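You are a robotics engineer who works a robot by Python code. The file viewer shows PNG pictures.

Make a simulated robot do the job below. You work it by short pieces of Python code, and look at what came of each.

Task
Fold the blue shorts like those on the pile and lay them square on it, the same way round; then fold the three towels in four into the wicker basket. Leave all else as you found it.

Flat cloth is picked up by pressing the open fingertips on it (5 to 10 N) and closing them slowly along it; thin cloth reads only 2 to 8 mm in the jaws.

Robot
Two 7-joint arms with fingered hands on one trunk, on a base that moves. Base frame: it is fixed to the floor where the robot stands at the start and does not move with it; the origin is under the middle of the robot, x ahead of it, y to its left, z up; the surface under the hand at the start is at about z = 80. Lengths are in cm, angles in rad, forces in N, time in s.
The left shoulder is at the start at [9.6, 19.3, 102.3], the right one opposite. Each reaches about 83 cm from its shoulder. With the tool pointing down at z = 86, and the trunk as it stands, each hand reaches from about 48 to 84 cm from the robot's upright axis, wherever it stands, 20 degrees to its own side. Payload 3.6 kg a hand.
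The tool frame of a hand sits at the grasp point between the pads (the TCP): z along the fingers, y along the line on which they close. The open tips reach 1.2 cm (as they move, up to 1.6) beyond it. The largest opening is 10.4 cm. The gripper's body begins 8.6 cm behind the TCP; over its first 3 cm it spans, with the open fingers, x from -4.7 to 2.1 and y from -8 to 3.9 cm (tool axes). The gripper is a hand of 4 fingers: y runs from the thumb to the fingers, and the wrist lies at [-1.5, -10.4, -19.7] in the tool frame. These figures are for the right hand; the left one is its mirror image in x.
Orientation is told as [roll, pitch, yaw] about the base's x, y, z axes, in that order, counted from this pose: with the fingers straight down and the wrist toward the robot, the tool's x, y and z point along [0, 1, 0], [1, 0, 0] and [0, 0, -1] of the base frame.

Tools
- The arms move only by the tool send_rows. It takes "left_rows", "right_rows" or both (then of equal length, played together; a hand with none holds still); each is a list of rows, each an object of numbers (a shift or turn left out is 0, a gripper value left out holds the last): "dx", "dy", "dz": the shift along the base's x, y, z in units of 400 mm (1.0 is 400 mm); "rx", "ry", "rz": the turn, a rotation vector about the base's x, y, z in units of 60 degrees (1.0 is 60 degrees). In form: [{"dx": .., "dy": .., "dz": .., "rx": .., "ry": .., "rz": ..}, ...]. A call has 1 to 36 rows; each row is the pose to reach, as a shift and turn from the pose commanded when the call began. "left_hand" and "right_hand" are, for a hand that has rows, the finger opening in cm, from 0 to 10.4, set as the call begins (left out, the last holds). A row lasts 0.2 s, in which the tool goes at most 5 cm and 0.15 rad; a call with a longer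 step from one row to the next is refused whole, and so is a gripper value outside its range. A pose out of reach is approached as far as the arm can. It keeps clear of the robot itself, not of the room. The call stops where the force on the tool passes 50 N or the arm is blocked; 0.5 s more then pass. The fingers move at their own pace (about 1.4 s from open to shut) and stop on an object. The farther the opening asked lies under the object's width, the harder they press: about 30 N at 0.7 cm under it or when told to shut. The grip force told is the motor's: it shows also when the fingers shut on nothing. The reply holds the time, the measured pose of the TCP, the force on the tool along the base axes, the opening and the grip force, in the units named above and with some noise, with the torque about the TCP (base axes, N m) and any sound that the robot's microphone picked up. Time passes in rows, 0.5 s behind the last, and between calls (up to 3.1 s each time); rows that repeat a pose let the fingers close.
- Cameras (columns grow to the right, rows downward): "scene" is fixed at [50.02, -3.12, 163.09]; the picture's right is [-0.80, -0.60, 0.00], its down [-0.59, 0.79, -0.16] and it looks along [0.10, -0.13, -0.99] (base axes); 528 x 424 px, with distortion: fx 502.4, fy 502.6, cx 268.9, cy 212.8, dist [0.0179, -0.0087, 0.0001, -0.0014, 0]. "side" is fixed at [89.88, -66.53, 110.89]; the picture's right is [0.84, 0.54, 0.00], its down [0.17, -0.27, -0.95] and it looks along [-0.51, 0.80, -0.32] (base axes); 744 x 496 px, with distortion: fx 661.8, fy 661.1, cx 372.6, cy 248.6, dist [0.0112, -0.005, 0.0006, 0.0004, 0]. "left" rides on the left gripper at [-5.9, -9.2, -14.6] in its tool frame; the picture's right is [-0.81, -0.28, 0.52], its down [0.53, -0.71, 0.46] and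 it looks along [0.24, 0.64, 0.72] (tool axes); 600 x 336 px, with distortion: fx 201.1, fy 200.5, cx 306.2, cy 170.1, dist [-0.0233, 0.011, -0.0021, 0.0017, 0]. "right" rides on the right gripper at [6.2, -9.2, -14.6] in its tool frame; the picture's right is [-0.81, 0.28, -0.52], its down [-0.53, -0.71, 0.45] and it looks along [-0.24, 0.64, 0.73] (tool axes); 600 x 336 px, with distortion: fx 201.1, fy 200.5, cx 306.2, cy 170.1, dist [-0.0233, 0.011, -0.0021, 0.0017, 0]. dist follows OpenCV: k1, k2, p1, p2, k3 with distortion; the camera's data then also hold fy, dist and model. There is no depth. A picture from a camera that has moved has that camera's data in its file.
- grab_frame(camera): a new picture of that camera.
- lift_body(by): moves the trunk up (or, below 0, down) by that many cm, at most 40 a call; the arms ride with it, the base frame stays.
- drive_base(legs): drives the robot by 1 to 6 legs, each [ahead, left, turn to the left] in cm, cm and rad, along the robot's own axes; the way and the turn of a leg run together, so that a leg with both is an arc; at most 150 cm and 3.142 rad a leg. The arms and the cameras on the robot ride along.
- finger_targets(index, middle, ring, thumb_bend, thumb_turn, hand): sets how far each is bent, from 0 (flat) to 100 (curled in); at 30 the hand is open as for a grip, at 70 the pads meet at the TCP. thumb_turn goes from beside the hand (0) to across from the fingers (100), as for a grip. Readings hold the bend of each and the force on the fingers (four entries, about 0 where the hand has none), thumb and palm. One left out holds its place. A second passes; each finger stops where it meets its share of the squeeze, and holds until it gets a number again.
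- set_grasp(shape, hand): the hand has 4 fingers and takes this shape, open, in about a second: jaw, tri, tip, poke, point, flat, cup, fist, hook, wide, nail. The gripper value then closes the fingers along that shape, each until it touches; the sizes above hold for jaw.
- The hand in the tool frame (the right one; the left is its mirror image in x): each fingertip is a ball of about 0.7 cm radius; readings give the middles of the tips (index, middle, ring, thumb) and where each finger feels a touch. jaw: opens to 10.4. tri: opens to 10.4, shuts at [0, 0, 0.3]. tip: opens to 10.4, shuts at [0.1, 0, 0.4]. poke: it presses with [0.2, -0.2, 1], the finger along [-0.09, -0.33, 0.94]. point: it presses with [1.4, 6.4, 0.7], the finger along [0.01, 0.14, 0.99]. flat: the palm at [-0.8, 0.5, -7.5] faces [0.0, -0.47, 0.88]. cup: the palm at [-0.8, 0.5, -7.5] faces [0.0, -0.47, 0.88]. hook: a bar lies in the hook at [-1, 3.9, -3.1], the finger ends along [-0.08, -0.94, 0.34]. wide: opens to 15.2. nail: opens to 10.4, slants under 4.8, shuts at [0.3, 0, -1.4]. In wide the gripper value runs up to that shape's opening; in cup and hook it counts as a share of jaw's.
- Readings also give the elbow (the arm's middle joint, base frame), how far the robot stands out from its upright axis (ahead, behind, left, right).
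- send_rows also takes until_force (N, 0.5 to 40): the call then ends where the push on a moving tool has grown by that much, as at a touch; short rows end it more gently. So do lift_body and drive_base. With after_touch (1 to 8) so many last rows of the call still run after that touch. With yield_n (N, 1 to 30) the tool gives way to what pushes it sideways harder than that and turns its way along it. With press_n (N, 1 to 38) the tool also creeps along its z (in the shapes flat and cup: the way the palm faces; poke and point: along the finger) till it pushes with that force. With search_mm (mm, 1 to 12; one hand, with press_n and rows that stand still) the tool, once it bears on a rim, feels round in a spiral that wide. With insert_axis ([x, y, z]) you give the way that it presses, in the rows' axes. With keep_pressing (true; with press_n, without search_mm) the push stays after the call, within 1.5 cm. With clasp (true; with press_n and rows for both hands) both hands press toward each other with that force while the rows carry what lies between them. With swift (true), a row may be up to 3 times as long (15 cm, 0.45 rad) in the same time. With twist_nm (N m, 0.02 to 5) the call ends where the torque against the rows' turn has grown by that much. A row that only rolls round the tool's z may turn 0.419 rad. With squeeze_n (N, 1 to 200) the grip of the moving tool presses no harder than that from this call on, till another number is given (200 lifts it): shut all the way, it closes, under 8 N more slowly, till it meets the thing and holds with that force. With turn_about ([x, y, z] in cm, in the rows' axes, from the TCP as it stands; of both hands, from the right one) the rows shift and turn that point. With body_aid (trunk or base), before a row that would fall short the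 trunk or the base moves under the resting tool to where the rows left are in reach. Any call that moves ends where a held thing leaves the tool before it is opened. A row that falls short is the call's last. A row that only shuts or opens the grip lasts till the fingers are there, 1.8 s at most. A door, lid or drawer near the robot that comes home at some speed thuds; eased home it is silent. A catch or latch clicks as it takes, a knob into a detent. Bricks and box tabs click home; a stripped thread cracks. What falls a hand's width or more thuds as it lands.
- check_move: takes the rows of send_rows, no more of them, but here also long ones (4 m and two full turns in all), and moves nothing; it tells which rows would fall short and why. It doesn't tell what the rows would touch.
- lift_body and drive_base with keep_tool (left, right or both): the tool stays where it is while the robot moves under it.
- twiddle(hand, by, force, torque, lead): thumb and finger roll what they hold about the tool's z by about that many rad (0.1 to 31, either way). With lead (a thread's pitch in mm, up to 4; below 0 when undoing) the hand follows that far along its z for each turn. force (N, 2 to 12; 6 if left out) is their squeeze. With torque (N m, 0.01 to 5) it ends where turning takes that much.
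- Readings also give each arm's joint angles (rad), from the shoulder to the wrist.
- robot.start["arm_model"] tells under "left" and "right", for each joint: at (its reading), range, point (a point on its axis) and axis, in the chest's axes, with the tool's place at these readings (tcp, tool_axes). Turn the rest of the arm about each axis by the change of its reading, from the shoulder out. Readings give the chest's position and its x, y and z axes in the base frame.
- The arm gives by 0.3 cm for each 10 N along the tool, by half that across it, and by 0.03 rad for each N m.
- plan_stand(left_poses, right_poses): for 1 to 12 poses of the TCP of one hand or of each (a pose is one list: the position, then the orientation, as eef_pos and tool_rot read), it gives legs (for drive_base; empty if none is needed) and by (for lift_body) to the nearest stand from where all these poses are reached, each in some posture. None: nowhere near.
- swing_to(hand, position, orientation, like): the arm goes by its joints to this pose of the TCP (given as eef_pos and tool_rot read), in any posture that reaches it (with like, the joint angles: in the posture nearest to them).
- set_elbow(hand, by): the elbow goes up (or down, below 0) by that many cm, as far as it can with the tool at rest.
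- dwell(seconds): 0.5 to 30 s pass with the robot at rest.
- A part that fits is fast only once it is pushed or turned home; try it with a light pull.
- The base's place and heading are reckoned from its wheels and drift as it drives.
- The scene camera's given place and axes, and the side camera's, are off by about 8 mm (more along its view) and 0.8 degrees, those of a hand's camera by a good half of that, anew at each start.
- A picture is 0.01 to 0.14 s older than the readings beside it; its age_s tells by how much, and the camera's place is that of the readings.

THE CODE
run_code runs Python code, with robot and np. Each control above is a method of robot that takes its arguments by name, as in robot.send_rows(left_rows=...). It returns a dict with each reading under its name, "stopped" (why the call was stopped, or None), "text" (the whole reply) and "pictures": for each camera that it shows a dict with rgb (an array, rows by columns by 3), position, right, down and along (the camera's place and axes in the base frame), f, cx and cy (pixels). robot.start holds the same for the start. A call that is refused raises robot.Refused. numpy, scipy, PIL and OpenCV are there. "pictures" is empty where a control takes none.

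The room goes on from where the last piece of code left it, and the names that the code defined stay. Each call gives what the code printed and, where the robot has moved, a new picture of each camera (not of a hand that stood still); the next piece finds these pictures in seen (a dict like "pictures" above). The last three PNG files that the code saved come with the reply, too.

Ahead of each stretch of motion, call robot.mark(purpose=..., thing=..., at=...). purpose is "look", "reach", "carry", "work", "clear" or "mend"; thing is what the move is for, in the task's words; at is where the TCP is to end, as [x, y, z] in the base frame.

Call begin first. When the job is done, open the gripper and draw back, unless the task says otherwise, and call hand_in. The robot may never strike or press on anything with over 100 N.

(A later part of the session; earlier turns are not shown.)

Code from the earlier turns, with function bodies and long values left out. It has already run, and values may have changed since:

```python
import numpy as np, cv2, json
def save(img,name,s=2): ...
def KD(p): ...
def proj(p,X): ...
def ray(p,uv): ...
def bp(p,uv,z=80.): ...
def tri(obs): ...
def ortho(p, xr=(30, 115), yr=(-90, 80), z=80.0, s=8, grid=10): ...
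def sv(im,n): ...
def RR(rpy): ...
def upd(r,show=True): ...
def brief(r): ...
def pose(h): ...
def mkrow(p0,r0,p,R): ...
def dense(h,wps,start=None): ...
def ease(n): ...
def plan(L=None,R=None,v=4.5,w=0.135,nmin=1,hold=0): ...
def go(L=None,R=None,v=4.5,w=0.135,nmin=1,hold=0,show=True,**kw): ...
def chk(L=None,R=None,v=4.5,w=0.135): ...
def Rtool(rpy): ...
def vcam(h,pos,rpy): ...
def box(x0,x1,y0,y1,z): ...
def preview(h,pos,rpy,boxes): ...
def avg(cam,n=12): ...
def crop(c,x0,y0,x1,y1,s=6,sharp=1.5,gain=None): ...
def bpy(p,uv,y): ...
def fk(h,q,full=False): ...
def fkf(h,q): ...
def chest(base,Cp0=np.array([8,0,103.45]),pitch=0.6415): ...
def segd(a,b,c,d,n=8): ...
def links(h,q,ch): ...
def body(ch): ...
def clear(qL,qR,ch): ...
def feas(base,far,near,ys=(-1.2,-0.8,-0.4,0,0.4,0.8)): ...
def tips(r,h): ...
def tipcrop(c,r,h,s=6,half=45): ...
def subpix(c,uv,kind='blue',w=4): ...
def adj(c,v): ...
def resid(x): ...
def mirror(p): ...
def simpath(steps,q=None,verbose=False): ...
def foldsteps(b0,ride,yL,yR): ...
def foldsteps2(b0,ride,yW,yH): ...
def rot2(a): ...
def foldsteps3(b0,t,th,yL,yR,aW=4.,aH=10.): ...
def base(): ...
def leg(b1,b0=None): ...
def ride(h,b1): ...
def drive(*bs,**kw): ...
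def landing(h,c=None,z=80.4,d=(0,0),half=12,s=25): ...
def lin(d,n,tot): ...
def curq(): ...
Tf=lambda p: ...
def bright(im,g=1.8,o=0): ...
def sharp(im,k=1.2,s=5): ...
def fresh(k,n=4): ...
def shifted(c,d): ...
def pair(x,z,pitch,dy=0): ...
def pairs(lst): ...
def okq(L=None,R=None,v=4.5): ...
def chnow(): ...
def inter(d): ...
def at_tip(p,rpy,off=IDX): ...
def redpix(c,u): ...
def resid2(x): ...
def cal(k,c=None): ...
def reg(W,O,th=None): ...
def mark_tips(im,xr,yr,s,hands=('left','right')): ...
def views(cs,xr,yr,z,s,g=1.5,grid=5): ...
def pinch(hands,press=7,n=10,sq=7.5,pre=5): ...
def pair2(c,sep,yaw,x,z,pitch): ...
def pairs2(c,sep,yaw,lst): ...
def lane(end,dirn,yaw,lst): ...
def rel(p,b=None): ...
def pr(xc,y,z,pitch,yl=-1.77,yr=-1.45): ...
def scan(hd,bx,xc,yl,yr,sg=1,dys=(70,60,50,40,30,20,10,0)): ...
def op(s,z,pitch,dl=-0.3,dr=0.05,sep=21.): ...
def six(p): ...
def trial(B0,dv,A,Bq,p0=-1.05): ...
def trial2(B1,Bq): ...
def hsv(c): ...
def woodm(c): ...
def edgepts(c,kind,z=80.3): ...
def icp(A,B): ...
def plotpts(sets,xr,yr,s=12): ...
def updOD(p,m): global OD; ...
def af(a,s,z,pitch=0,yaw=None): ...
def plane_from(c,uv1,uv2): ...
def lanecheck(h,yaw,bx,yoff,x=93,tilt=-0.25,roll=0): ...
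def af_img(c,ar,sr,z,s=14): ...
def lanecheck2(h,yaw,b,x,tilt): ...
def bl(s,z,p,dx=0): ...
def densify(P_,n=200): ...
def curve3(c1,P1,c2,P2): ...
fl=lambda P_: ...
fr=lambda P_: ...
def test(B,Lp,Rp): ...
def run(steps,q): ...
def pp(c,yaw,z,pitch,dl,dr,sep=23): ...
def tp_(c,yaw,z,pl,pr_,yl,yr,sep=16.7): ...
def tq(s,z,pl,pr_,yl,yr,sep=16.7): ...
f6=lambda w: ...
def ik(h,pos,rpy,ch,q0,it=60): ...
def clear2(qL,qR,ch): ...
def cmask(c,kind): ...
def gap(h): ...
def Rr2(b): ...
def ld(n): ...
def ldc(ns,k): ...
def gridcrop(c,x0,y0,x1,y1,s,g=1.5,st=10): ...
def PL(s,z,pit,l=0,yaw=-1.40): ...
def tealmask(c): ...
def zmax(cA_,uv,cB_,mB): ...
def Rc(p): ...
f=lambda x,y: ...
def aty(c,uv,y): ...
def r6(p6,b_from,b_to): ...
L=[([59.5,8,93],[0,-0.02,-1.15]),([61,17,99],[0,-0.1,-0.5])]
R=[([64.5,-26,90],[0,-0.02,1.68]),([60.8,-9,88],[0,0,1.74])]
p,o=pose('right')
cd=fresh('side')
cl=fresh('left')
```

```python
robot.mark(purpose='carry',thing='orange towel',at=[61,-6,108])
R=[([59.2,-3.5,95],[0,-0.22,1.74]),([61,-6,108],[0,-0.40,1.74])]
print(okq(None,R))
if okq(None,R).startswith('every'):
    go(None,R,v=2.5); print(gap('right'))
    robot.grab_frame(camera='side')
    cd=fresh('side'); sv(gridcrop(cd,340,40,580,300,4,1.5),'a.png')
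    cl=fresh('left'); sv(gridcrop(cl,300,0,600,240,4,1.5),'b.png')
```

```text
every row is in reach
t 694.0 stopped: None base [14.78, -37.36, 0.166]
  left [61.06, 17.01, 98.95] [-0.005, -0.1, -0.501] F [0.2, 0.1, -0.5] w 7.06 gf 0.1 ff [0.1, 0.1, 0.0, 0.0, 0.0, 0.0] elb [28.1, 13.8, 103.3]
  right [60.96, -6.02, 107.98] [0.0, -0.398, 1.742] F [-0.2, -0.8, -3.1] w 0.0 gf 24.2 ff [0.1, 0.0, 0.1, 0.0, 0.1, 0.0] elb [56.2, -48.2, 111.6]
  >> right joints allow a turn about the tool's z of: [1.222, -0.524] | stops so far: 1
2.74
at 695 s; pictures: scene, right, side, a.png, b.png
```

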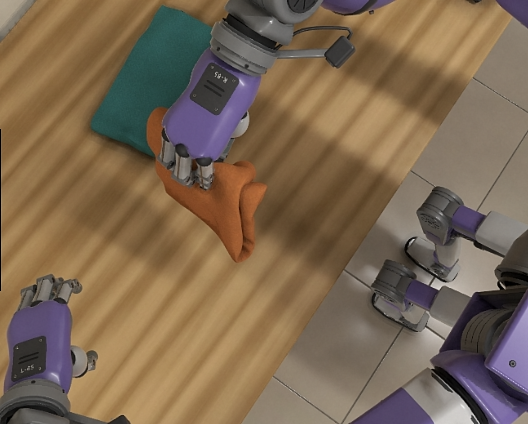

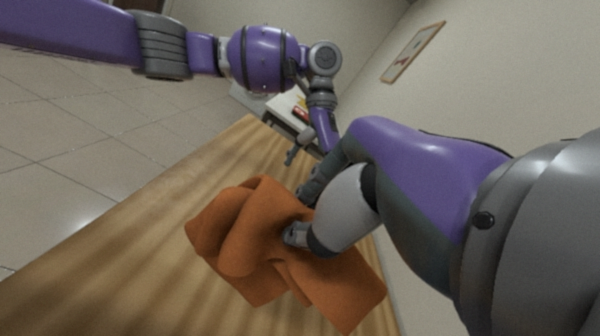

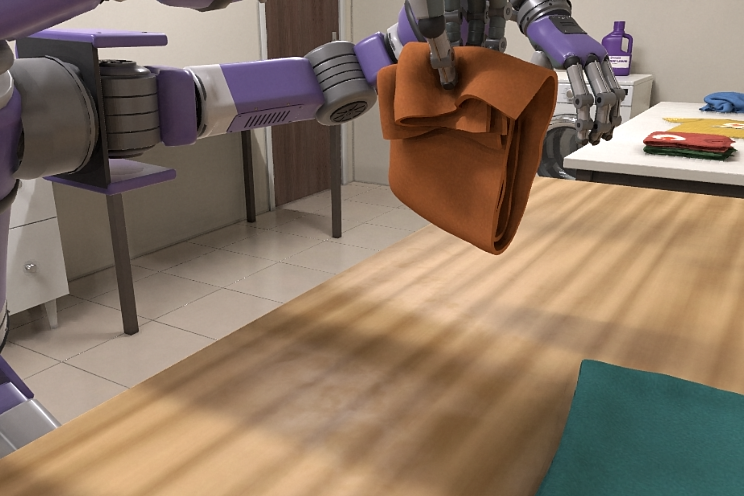

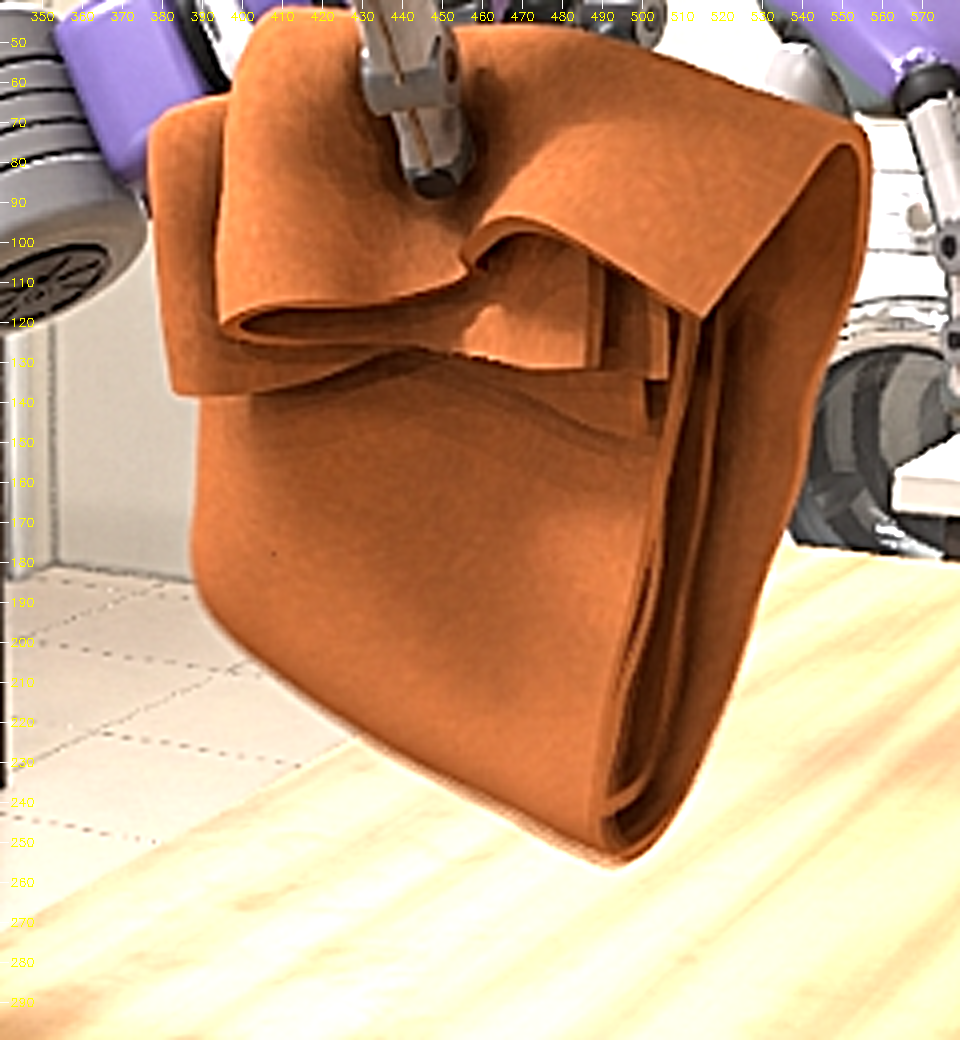

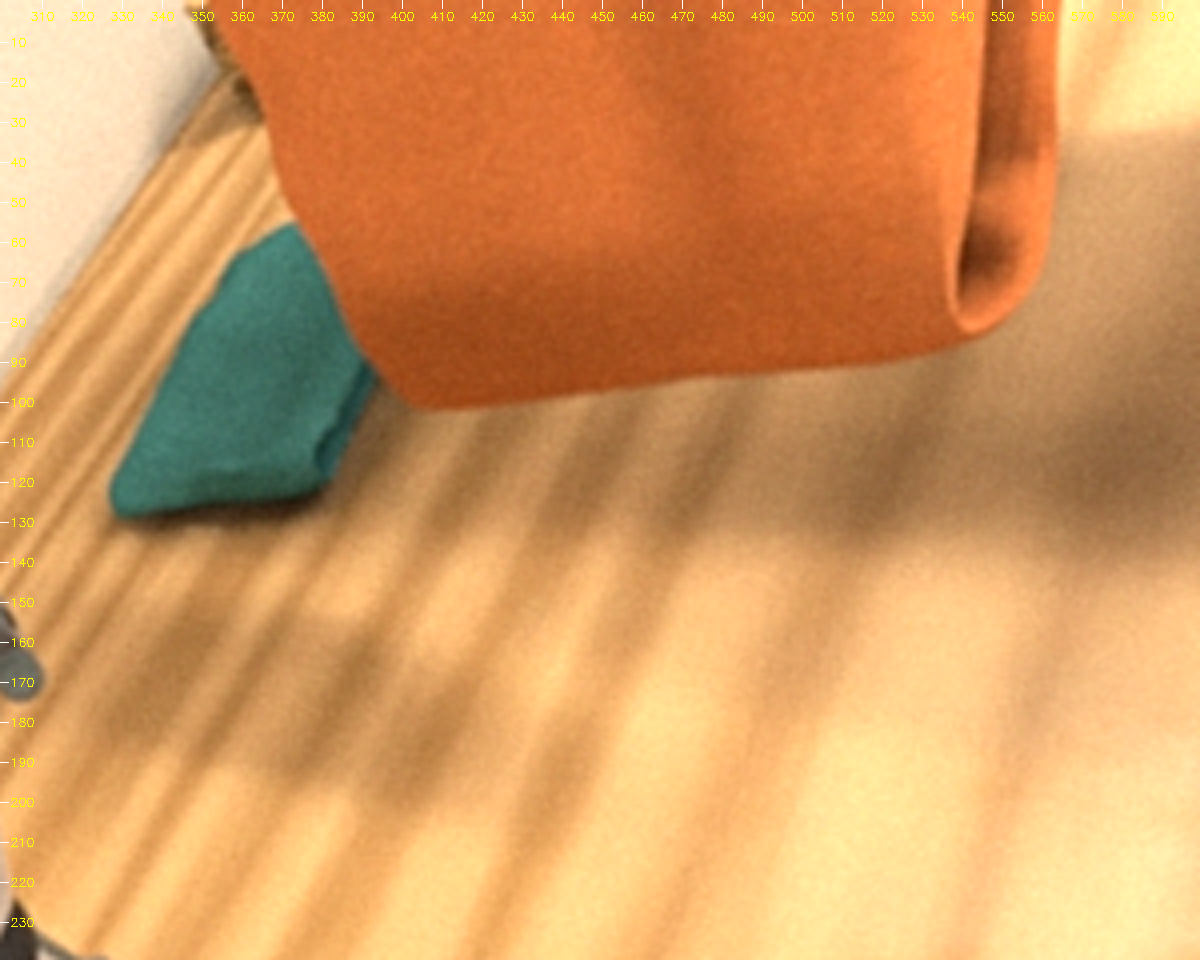

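```python
p,o=pose('right'); cr=fresh('right')
for n,ud,ul in [('fold far',(494,255),(405,102)),('fold near',(388,187),(541,84))]:
    X,e=tri([(cd,np.array([ud],float)),(cl,np.array([ul],float))]); print(n,X.round(1),(X-p).round(1),e)
for n,ud,ur in [('top far hem',(515,118),(349,333)),('low near hem',(384,138),(197,250)),('fold far',(494,255),(255,306))]:
    X,e=tri([(cd,np.array([ud],float)),(cr,np.array([ur],float))]); print(n,X.round(1),(X-p).round(1),e)
b0=base(); BB=(33,-72,0.2)
print(ride('right',BB),ride('left',BB))
Rh=list(p)+list(o); Lp=list(pose('left')[0])+list(pose('left')[1])
run([(b0,Lp,Rh),(BB,r6(Lp,b0,BB),r6(Rh,b0,BB)),
     (BB,[84,-28,102,0,-0.15,-0.7],[96.5,-54,106.5,0,-0.4,1.68]),(BB,[84,-28,102,0,-0.15,-0.7],[97,-58,94,0,-0.3,1.68]),(BB,[84,-28,102,0,-0.15,-0.7],[98.5,-70,83.5,0,0.1,1.70])],curq())
```

```text
fold far [65.6 -3.7 90. ] [  4.6   2.4 -18. ] [array([[ 3.5, -0.5]]), array([[ 2.5, -0.4]])]
fold near [52.1 -2.9 94.5] [ -8.8   3.2 -13.5] [array([[2.9, 1.2]]), array([[ 6.2, -2.7]])]
top far hem [ 69.7 -10.4 104. ] [ 8.7 -4.4 -3.9] [array([[-0.8,  0.8]]), array([[ 1.1, -0.4]])]
low near hem [ 56.   -9.7 101. ] [-5.  -3.6 -7. ] [array([[-2.7,  0.9]]), array([[ 3.6, -0.6]])]
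fold far [65.6 -4.8 90.2] [  4.7   1.2 -17.8] [array([[-1.5,  0.8]]), array([[ 1.2, -0.4]])]
[np.float64(78.08795581726156), np.float64(-39.108295267337226), np.float64(107.98)] [np.float64(77.40502887596315), np.float64(-16.08820598008969), np.float64(98.95)]
[ 14.8 -37.4   0.2] [61. 17. 99.] [0. 0.] [15.6 10. ] [[28.0, 14.0, 103.0], [57.0, -48.0, 112.0]] [ 2.2  1.3 -0.9  1.2  1.8 -1.6 -0.7] [ 2.5  0.  -1.3  1.2  2.2 -1.  -0.5]
[ 33.  -72.    0.2] [ 77. -16.  99.] [0. 0.] [15.6 10. ] [[45.0, -20.0, 103.0], [75.0, -82.0, 112.0]] [ 2.2  1.3 -0.9  1.2  1.8 -1.6 -0.7] [ 2.5  0.  -1.3  1.2  2.2 -1.  -0.5]
[ 33.  -72.    0.2] [ 84 -28 102] [0. 0.] [21.2 13.8] [[51.0, -22.0, 104.0], [76.0, -84.0, 110.0]] [ 2.2  1.  -0.9  1.3  1.9 -1.5 -0.6] [ 2.4  0.1 -1.2  0.5  2.2 -1.4 -1. ]
[ 33.  -72.    0.2] [ 84 -28 102] [0. 0.] [25.7 21.1] [[51.0, -22.0, 104.0], [78.0, -90.0, 104.0]] [ 2.2  1.  -0.9  1.3  1.9 -1.5 -0.6] [ 2.2  0.3 -1.3  0.9  2.2 -1.2 -1. ]
[ 33.  -72.    0.2] [ 84 -28 102] [0. 0.] [26.5 23.7] [[51.0, -22.0, 104.0], [77.0, -94.0, 102.0]] [ 2.2  1.  -0.9  1.3  1.9 -1.5 -0.6] [ 2.2  0.5 -1.5  1.   2.  -1.3 -1. ]
at 695 s; pictures: none, as the robot has not moved
```

```python
R=[([62,-9,110],[-0.27,-0.35,1.70])]
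print(okq(None,R))
if okq(None,R).startswith('every'):
    robot.mark(purpose='carry',thing='orange towel',at=[62,-9,110])
    go(None,R,v=2.5,w=0.08); print(gap('right'))
    for i in range(3): robot.grab_frame(camera='side')
    cd=fresh('side'); sv(gridcrop(cd,340,0,580,260,4,1.5),'a.png')
    cl=fresh('left'); sv(gridcrop(cl,300,0,600,140,4,1.5),'b.png')
```

```text
every row is in reach
t 696.5 stopped: None base [14.78, -37.36, 0.166]
  left [61.06, 16.99, 98.95] [-0.005, -0.1, -0.501] F [0.1, 0.0, -0.4] w 7.06 gf 0.0 ff [0.0, 0.0, 0.0, 0.0, 0.0, 0.0] elb [28.1, 13.8, 103.3]
  right [62.0, -8.95, 110.0] [-0.274, -0.358, 1.702] F [-0.3, -1.5, -1.8] w 0.0 gf 24.5 ff [0.1, 0.0, 0.1, 0.0, 0.0, 0.1] elb [55.3, -53.0, 115.5]
  >> right joints allow a turn about the tool's z of: [0.698, -1.047] | stops so far: 1
2.75
at 697 s; pictures: scene, right, side, a.png, b.png
```

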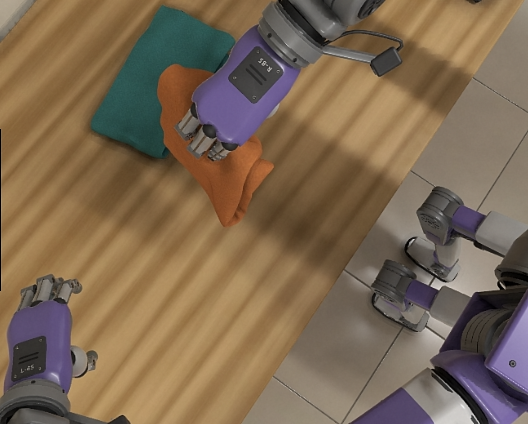

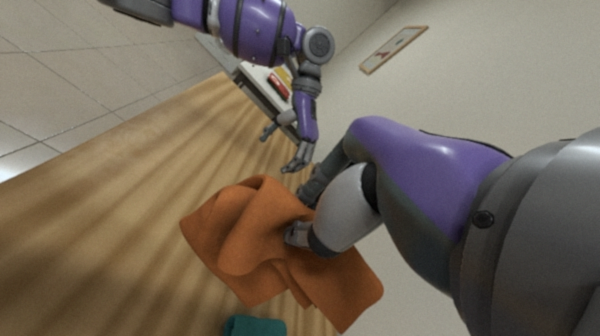

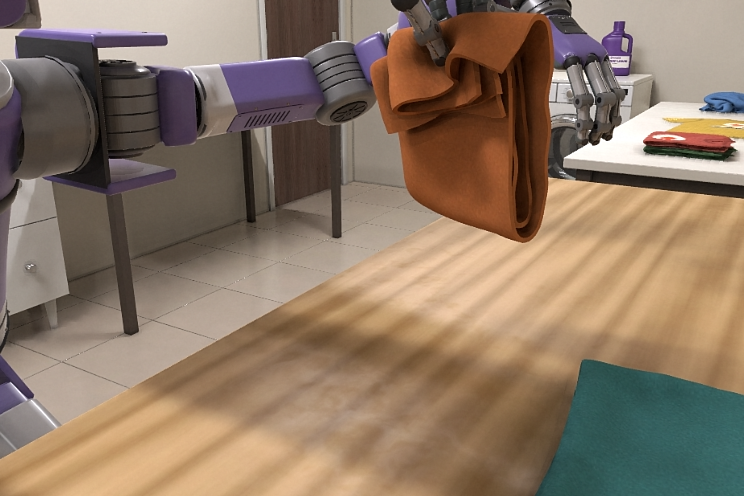

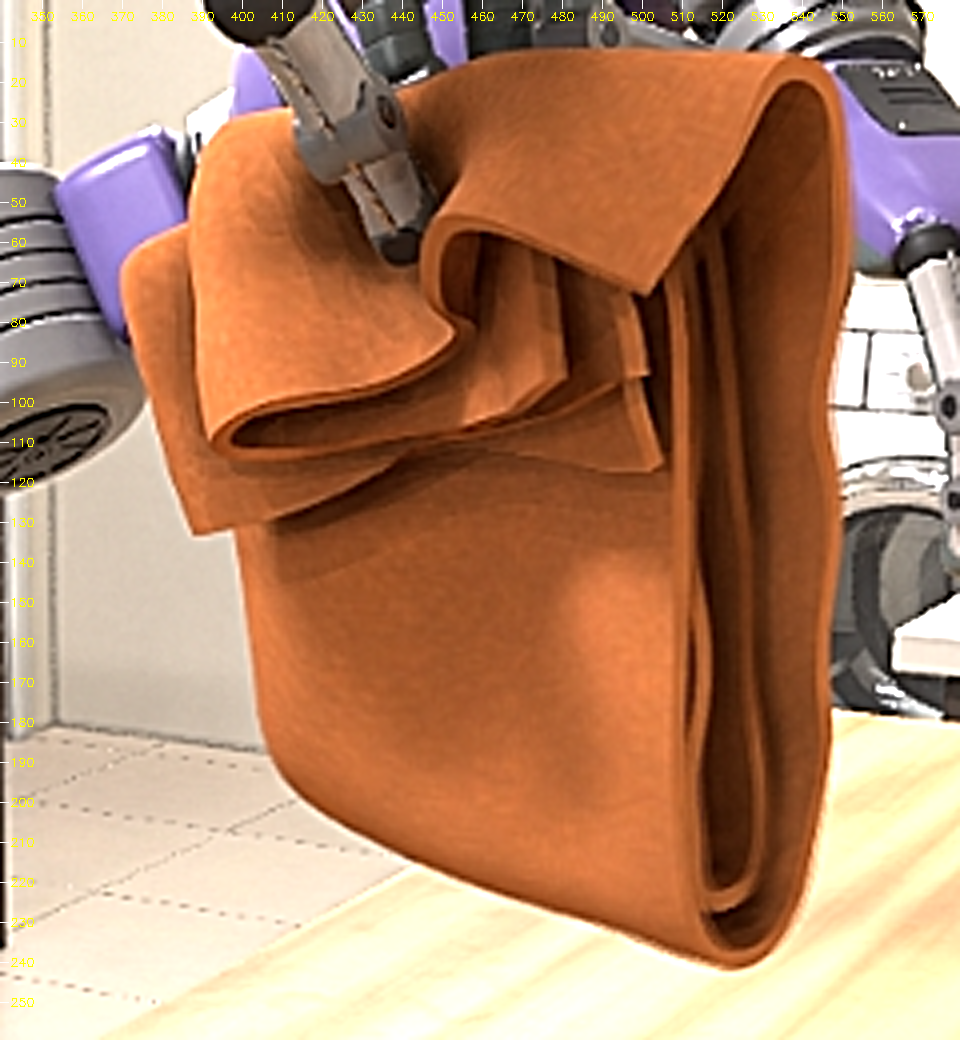

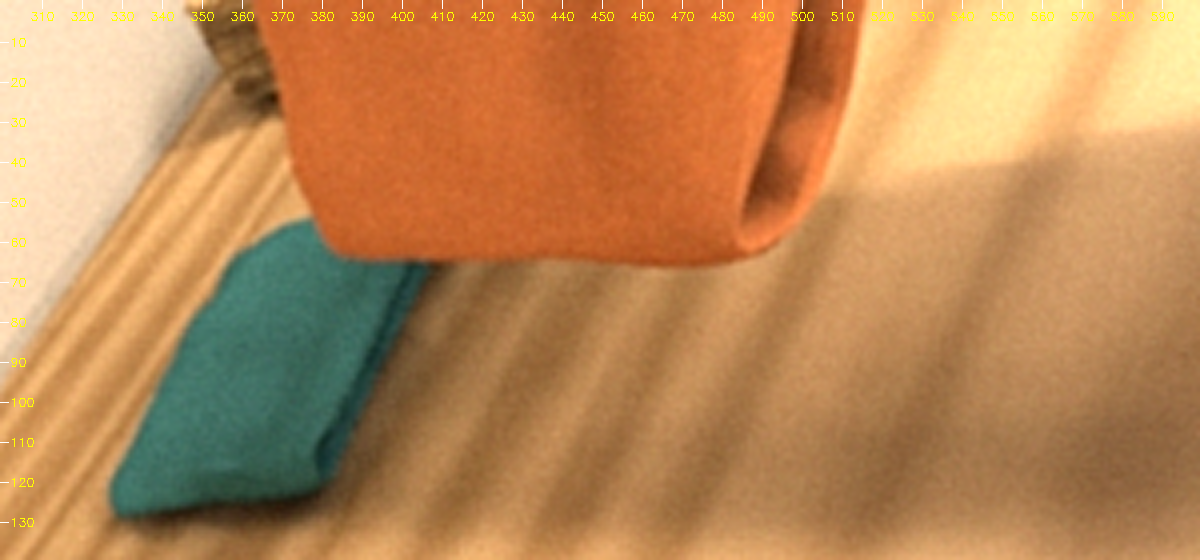

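```python
p,o=pose('right'); cr=fresh('right')
for n,ud,ul in [('fold far',(524,241),(383,64)),('fold near',(407,188),(487,63))]:
    X,e=tri([(cd,np.array([ud],float)),(cl,np.array([ul],float))]); print(n,X.round(1),(X-p).round(1),e)
print(ride('right',BB),ride('left',BB))
Rh=list(p)+list(o)
run([(b0,Lp,Rh),(BB,r6(Lp,b0,BB),r6(Rh,b0,BB)),
     (BB,[84,-28,102,0,-0.15,-0.7],[96.5,-54,109,-0.27,-0.35,1.72]),(BB,[84,-28,102,0,-0.15,-0.7],[97,-58,94,-0.2,-0.3,1.72]),(BB,[84,-28,102,0,-0.15,-0.7],[98.5,-70,83.5,0,0.1,1.70])],curq())
```

```text
fold far [70.5 -7.6 93.5] [  8.5   1.3 -16.5] [array([[ 5.6, -1.6]]), array([[ 3.3, -0.4]])]
fold near [56.3 -4.9 95.3] [ -5.7   4.1 -14.7] [array([[5.3, 1.5]]), array([[ 7.6, -3.7]])]
[np.float64(79.22695556282324), np.float64(-42.001248702774866), np.float64(110.0)] [np.float64(77.4057087449574), np.float64(-16.108194421203265), np.float64(98.95)]
[ 14.8 -37.4   0.2] [61. 17. 99.] [0. 0.] [18.7  8.1] [[28.0, 14.0, 103.0], [56.0, -53.0, 116.0]] [ 2.2  1.3 -0.9  1.2  1.8 -1.6 -0.7] [ 2.6  0.2 -1.4  1.4  1.9 -0.8 -0.2]
[ 33.  -72.    0.2] [ 77. -16.  99.] [0. 0.] [18.7  8.1] [[45.0, -20.0, 103.0], [74.0, -86.0, 116.0]] [ 2.2  1.3 -0.9  1.2  1.8 -1.6 -0.7] [ 2.6  0.2 -1.4  1.4  1.9 -0.8 -0.2]
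[ 33.  -72.    0.2] [ 84 -28 102] [0. 0.] [21.7 16.6] [[51.0, -22.0, 104.0], [76.0, -89.0, 111.0]] [ 2.2  1.  -0.9  1.3  1.9 -1.5 -0.6] [ 2.5  0.3 -1.3  0.9  2.1 -1.1 -0.9]
[ 33.  -72.    0.2] [ 84 -28 102] [0. 0.] [25.7 23. ] [[51.0, -22.0, 104.0], [77.0, -94.0, 103.0]] [ 2.2  1.  -0.9  1.3  1.9 -1.5 -0.6] [ 2.2  0.5 -1.3  1.2  2.1 -1.  -1. ]
[ 33.  -72.    0.2] [ 84 -28 102] [0. 0.] [26.5 23.6] [[51.0, -22.0, 104.0], [77.0, -94.0, 103.0]] [ 2.2  1.  -0.9  1.3  1.9 -1.5 -0.6] [ 2.2  0.5 -1.5  1.   2.  -1.3 -1. ]
at 697 s; pictures: none, as the robot has not moved
```

```python
robot.mark(purpose='carry',thing='orange towel',at=[79.2,-42,110])
drive(BB); print(gap('right'))
cl=fresh('left'); cr=fresh('right')
sv(crop(cl,0,0,600,336,2,0.5,gain=(0,1.5)),'a.png')
```

```text
t 701.3 stopped: None base [32.86, -73.2, 0.203]
  left [76.95, -16.96, 98.92] [-0.005, -0.1, -0.461] F [0.1, 0.4, -0.6] w 7.06 gf 0.1 ff [0.1, 0.0, 0.0, 0.0, 0.0, 0.0] elb [44.2, -21.5, 103.3]
  right [78.94, -42.84, 109.94] [-0.272, -0.356, 1.742] F [-0.1, -1.4, -2.3] w 0.0 gf 24.1 ff [0.0, 0.0, 0.1, 0.0, 0.0, 0.0] elb [74.1, -87.1, 115.5]
  >> stops so far: 1
2.75
at 702 s; pictures: scene, right, left, side, a.png
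```

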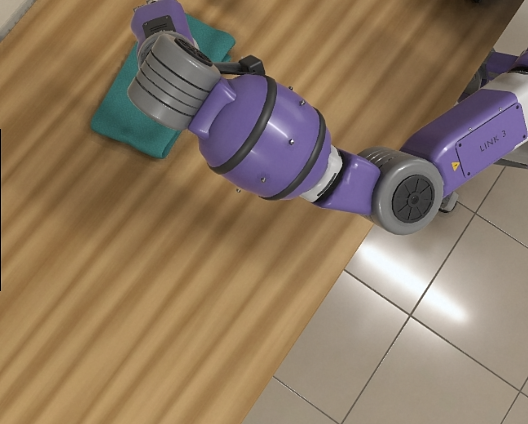

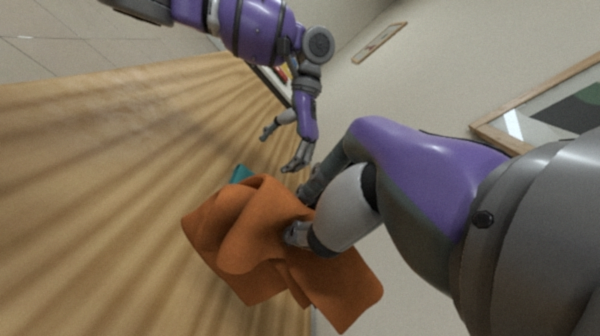

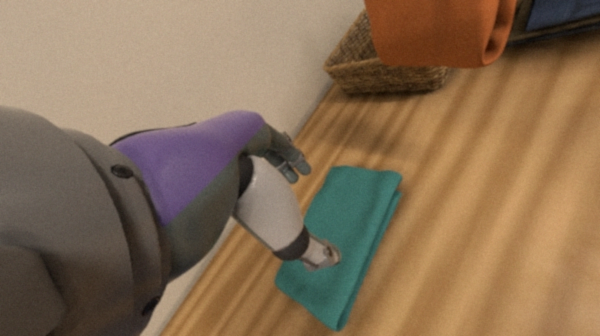

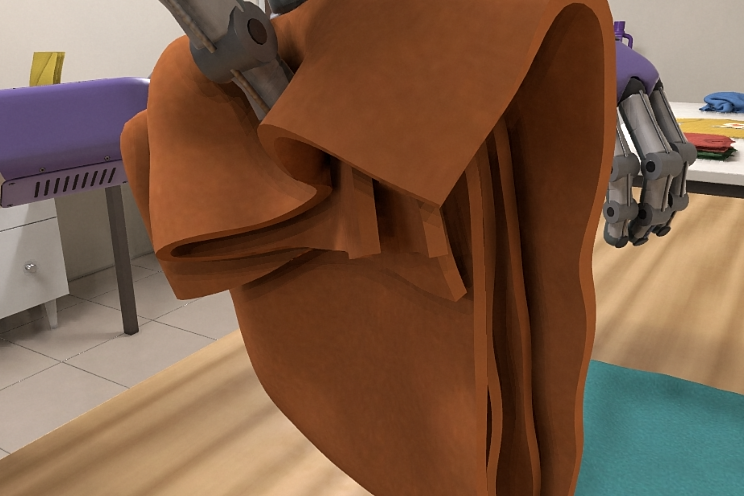

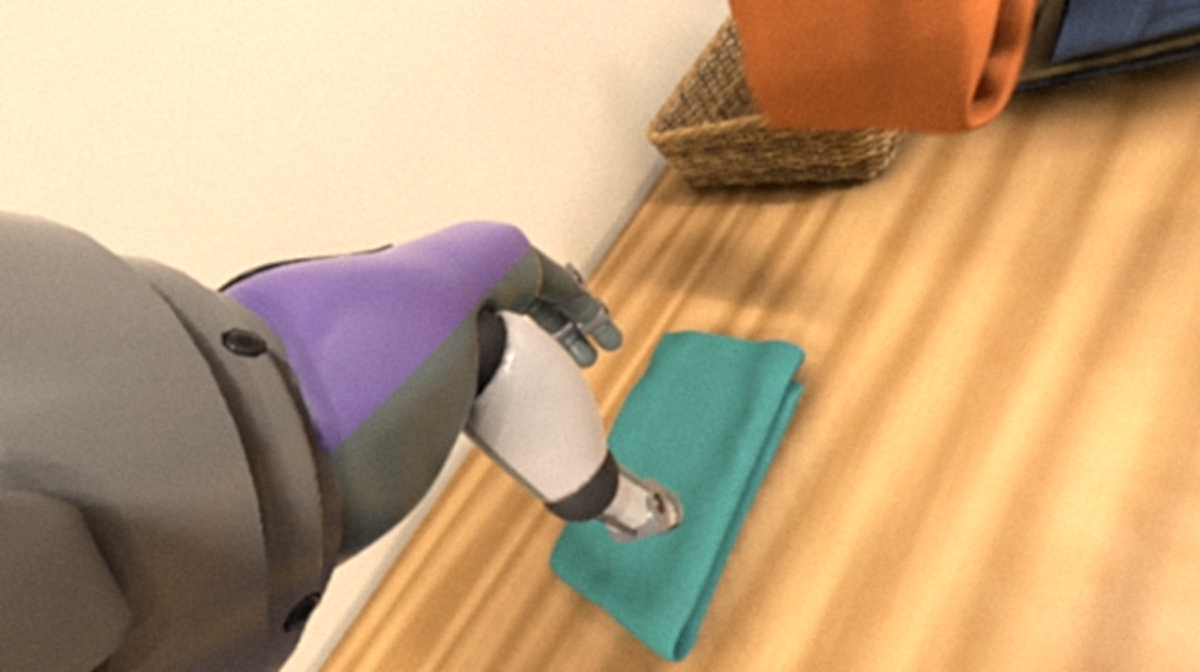

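```python
L=[([90,-34,104],[0,-0.12,-0.75])]
R=[([88,-50,110.5],[-0.27,-0.35,1.73]),([97,-58,109],[-0.30,-0.35,1.70])]
print(okq(L,R))
if okq(L,R).startswith('every'):
    robot.mark(purpose='carry',thing='orange towel',at=[97,-58,109])
    go(L,R,v=2.8); print(gap('right'))
    for i in range(3): robot.grab_frame(camera='left')
    cl=fresh('left'); cr=fresh('right')
    sv(gridcrop(cl,240,0,540,220,4,1.6),'a.png')
    sv(gridcrop(cr,100,100,400,336,4,1.6),'b.png')
    sv(np.hstack([views([cl],(80,120),(-95,-40),90,12,1.6),views([cl],(80,120),(-95,-40),80.7,12,1.6)]),'c.png')
```

```text
every row is in reach
t 706.4 stopped: None base [32.86, -73.22, 0.203]
  left [89.94, -34.09, 104.04] [-0.003, -0.117, -0.75] F [-0.1, 0.2, -0.2] w 7.06 gf 0.0 ff [0.0, 0.1, 0.0, 0.0, 0.1, 0.0] elb [57.9, -28.2, 106.5]
  right [96.99, -58.11, 109.03] [-0.302, -0.353, 1.7] F [-0.1, -1.8, -1.9] w 0.0 gf 23.6 ff [0.1, 0.0, 0.1, 0.0, 0.0, 0.0] elb [76.01, -92.9, 110.7]
  >> left joints allow a turn about the tool's z of: [0.349, -2.793] | right joints allow a turn about the tool's z of: [2.793, -0.349] | stops so far: 1
2.75
at 707 s; pictures: scene, right, left, side, a.png, b.png, c.png
```

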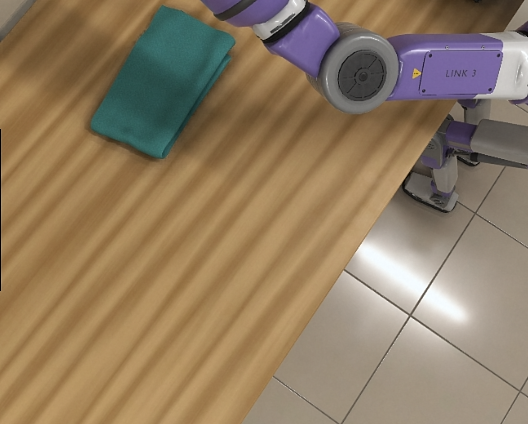

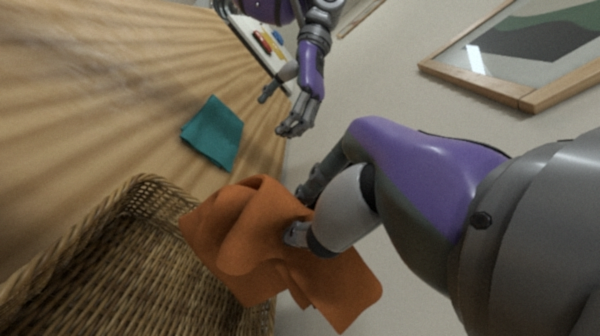

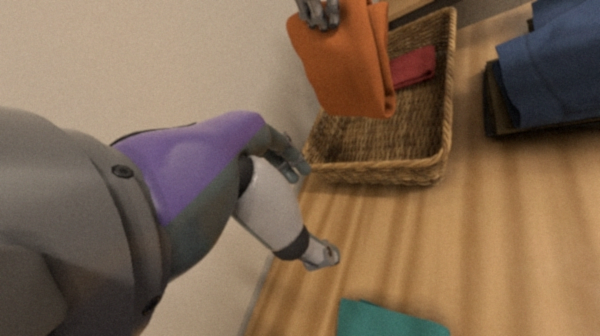

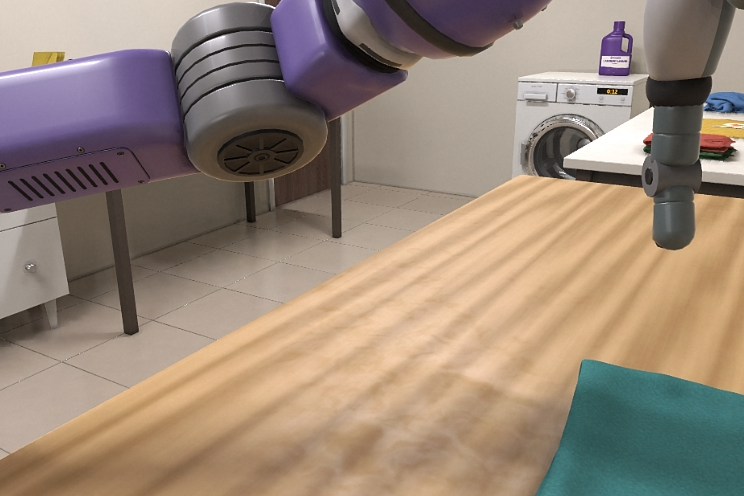

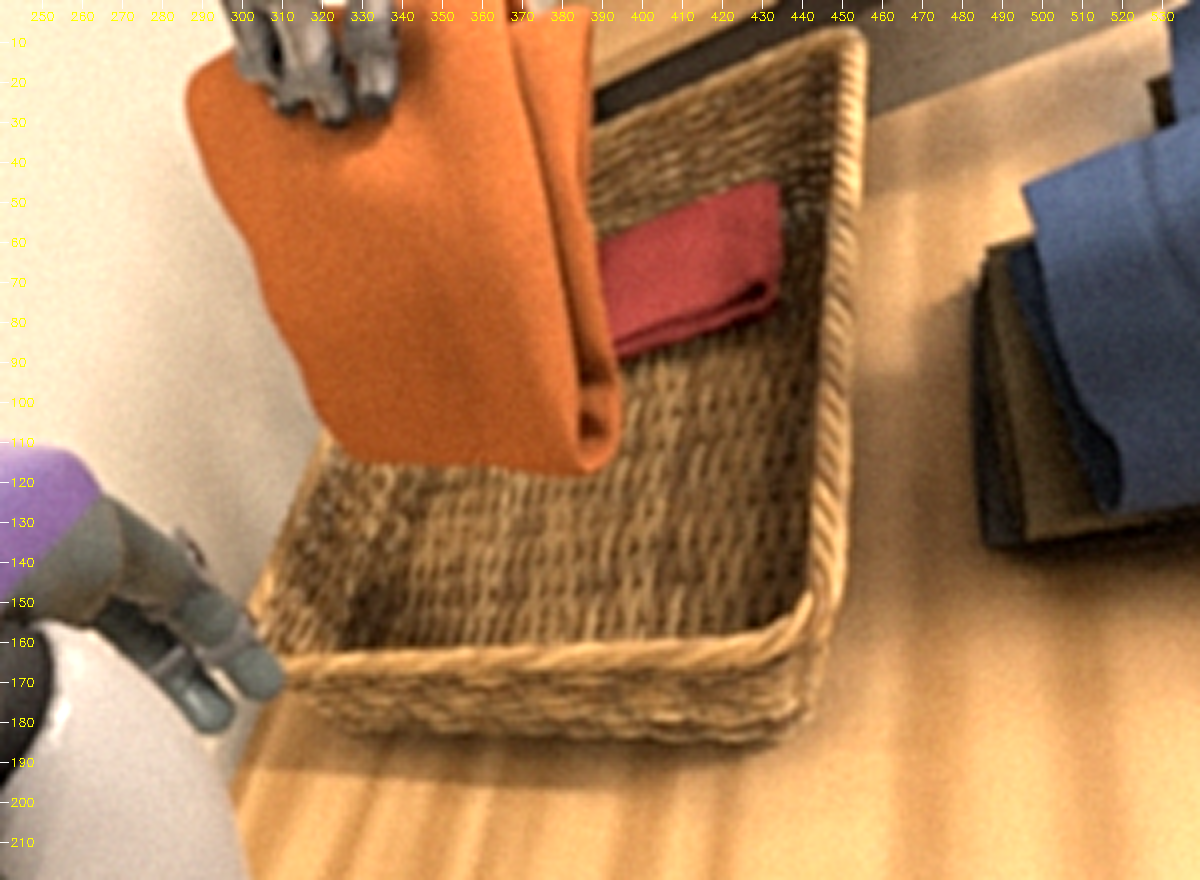

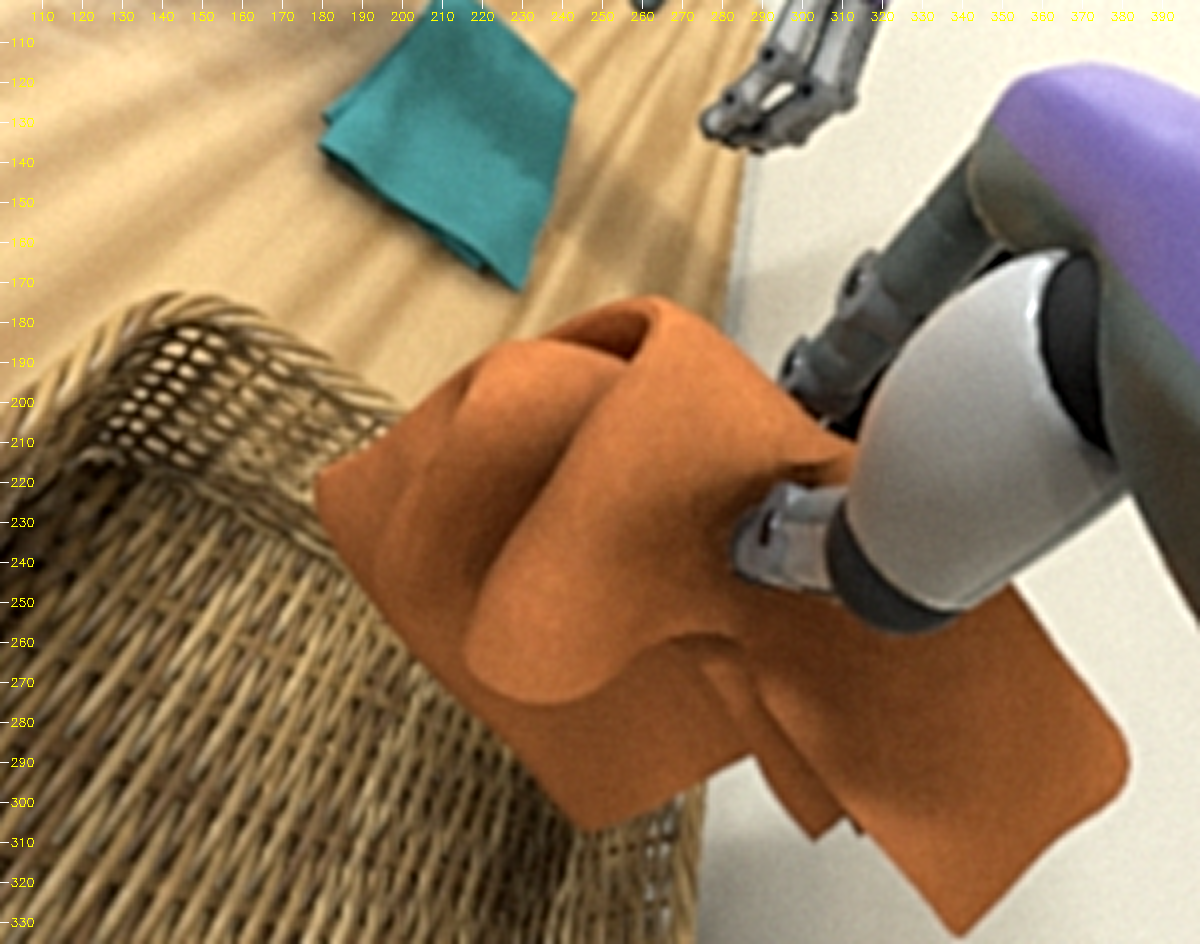

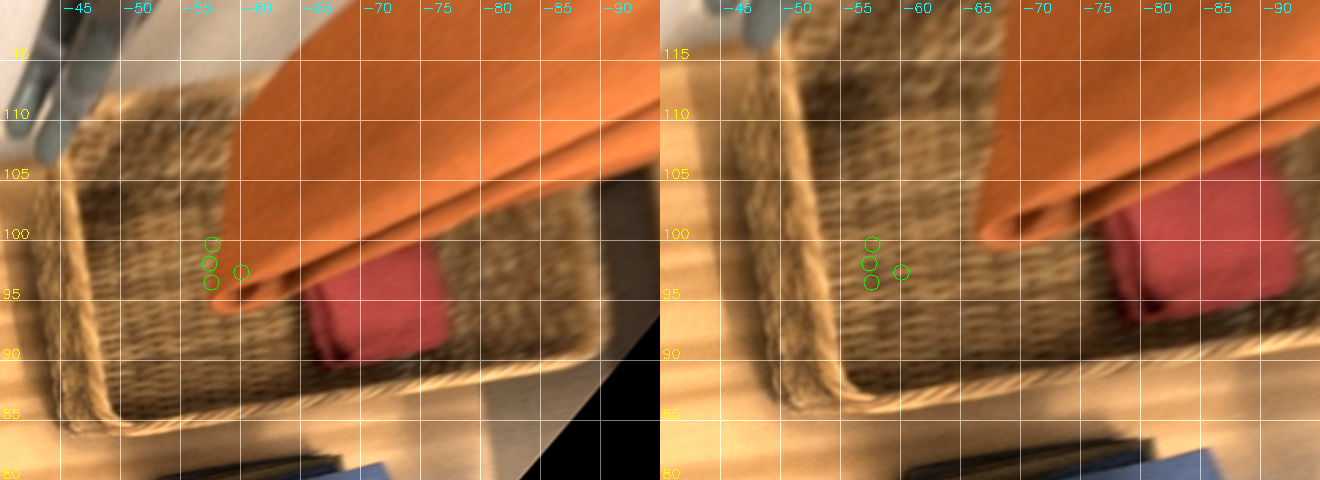

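```python
sv(views([cr],(80,120),(-75,-35),80.7,14,1.8),'c.png')
R=[([97.8,-54.8,103],[-0.2,-0.35,1.74]),([98.2,-54.2,98],[-0.17,-0.33,1.76]),([98.6,-57.3,94.8],[-0.15,-0.25,1.76]),([99.3,-62.6,90.5],[-0.08,-0.05,1.72])]
R2=[([99.9,-66.6,87.5],[-0.03,0.18,1.70]),([99.9,-66.6,84],[0,0.2,1.70])]
print(okq(None,R+R2))
if okq(None,R+R2).startswith('every'):
    robot.mark(purpose='carry',thing='orange towel',at=[99.9,-66.6,84])
    go(None,R,v=2.0); print(gap('right'))
    cl=fresh('left'); cr=fresh('right')
    sv(gridcrop(cl,280,20,480,200,5,1.7),'a.png')
    sv(gridcrop(cr,130,60,430,336,4,1.7),'b.png')
```

```text
every row is in reach
t 710.3 stopped: None base [32.86, -73.23, 0.203]
  left [89.94, -34.08, 104.02] [-0.003, -0.117, -0.75] F [0.2, 0.0, -0.2] w 7.06 gf 0.0 ff [0.0, 0.1, 0.0, 0.0, 0.0, 0.1] elb [57.8, -28.2, 106.6]
  right [99.28, -62.6, 90.48] [-0.079, -0.044, 1.723] F [-0.3, -0.1, -2.3] w 0.0 gf 24.0 ff [0.0, 0.0, 0.0, 0.0, 0.0, 0.0] elb [77.2, -89.6, 104.6]
  >> right joints allow a turn about the tool's z of: [2.967, -0.175] | stops so far: 1
2.64
at 710 s; pictures: scene, right, side, c.png, a.png, b.png
```

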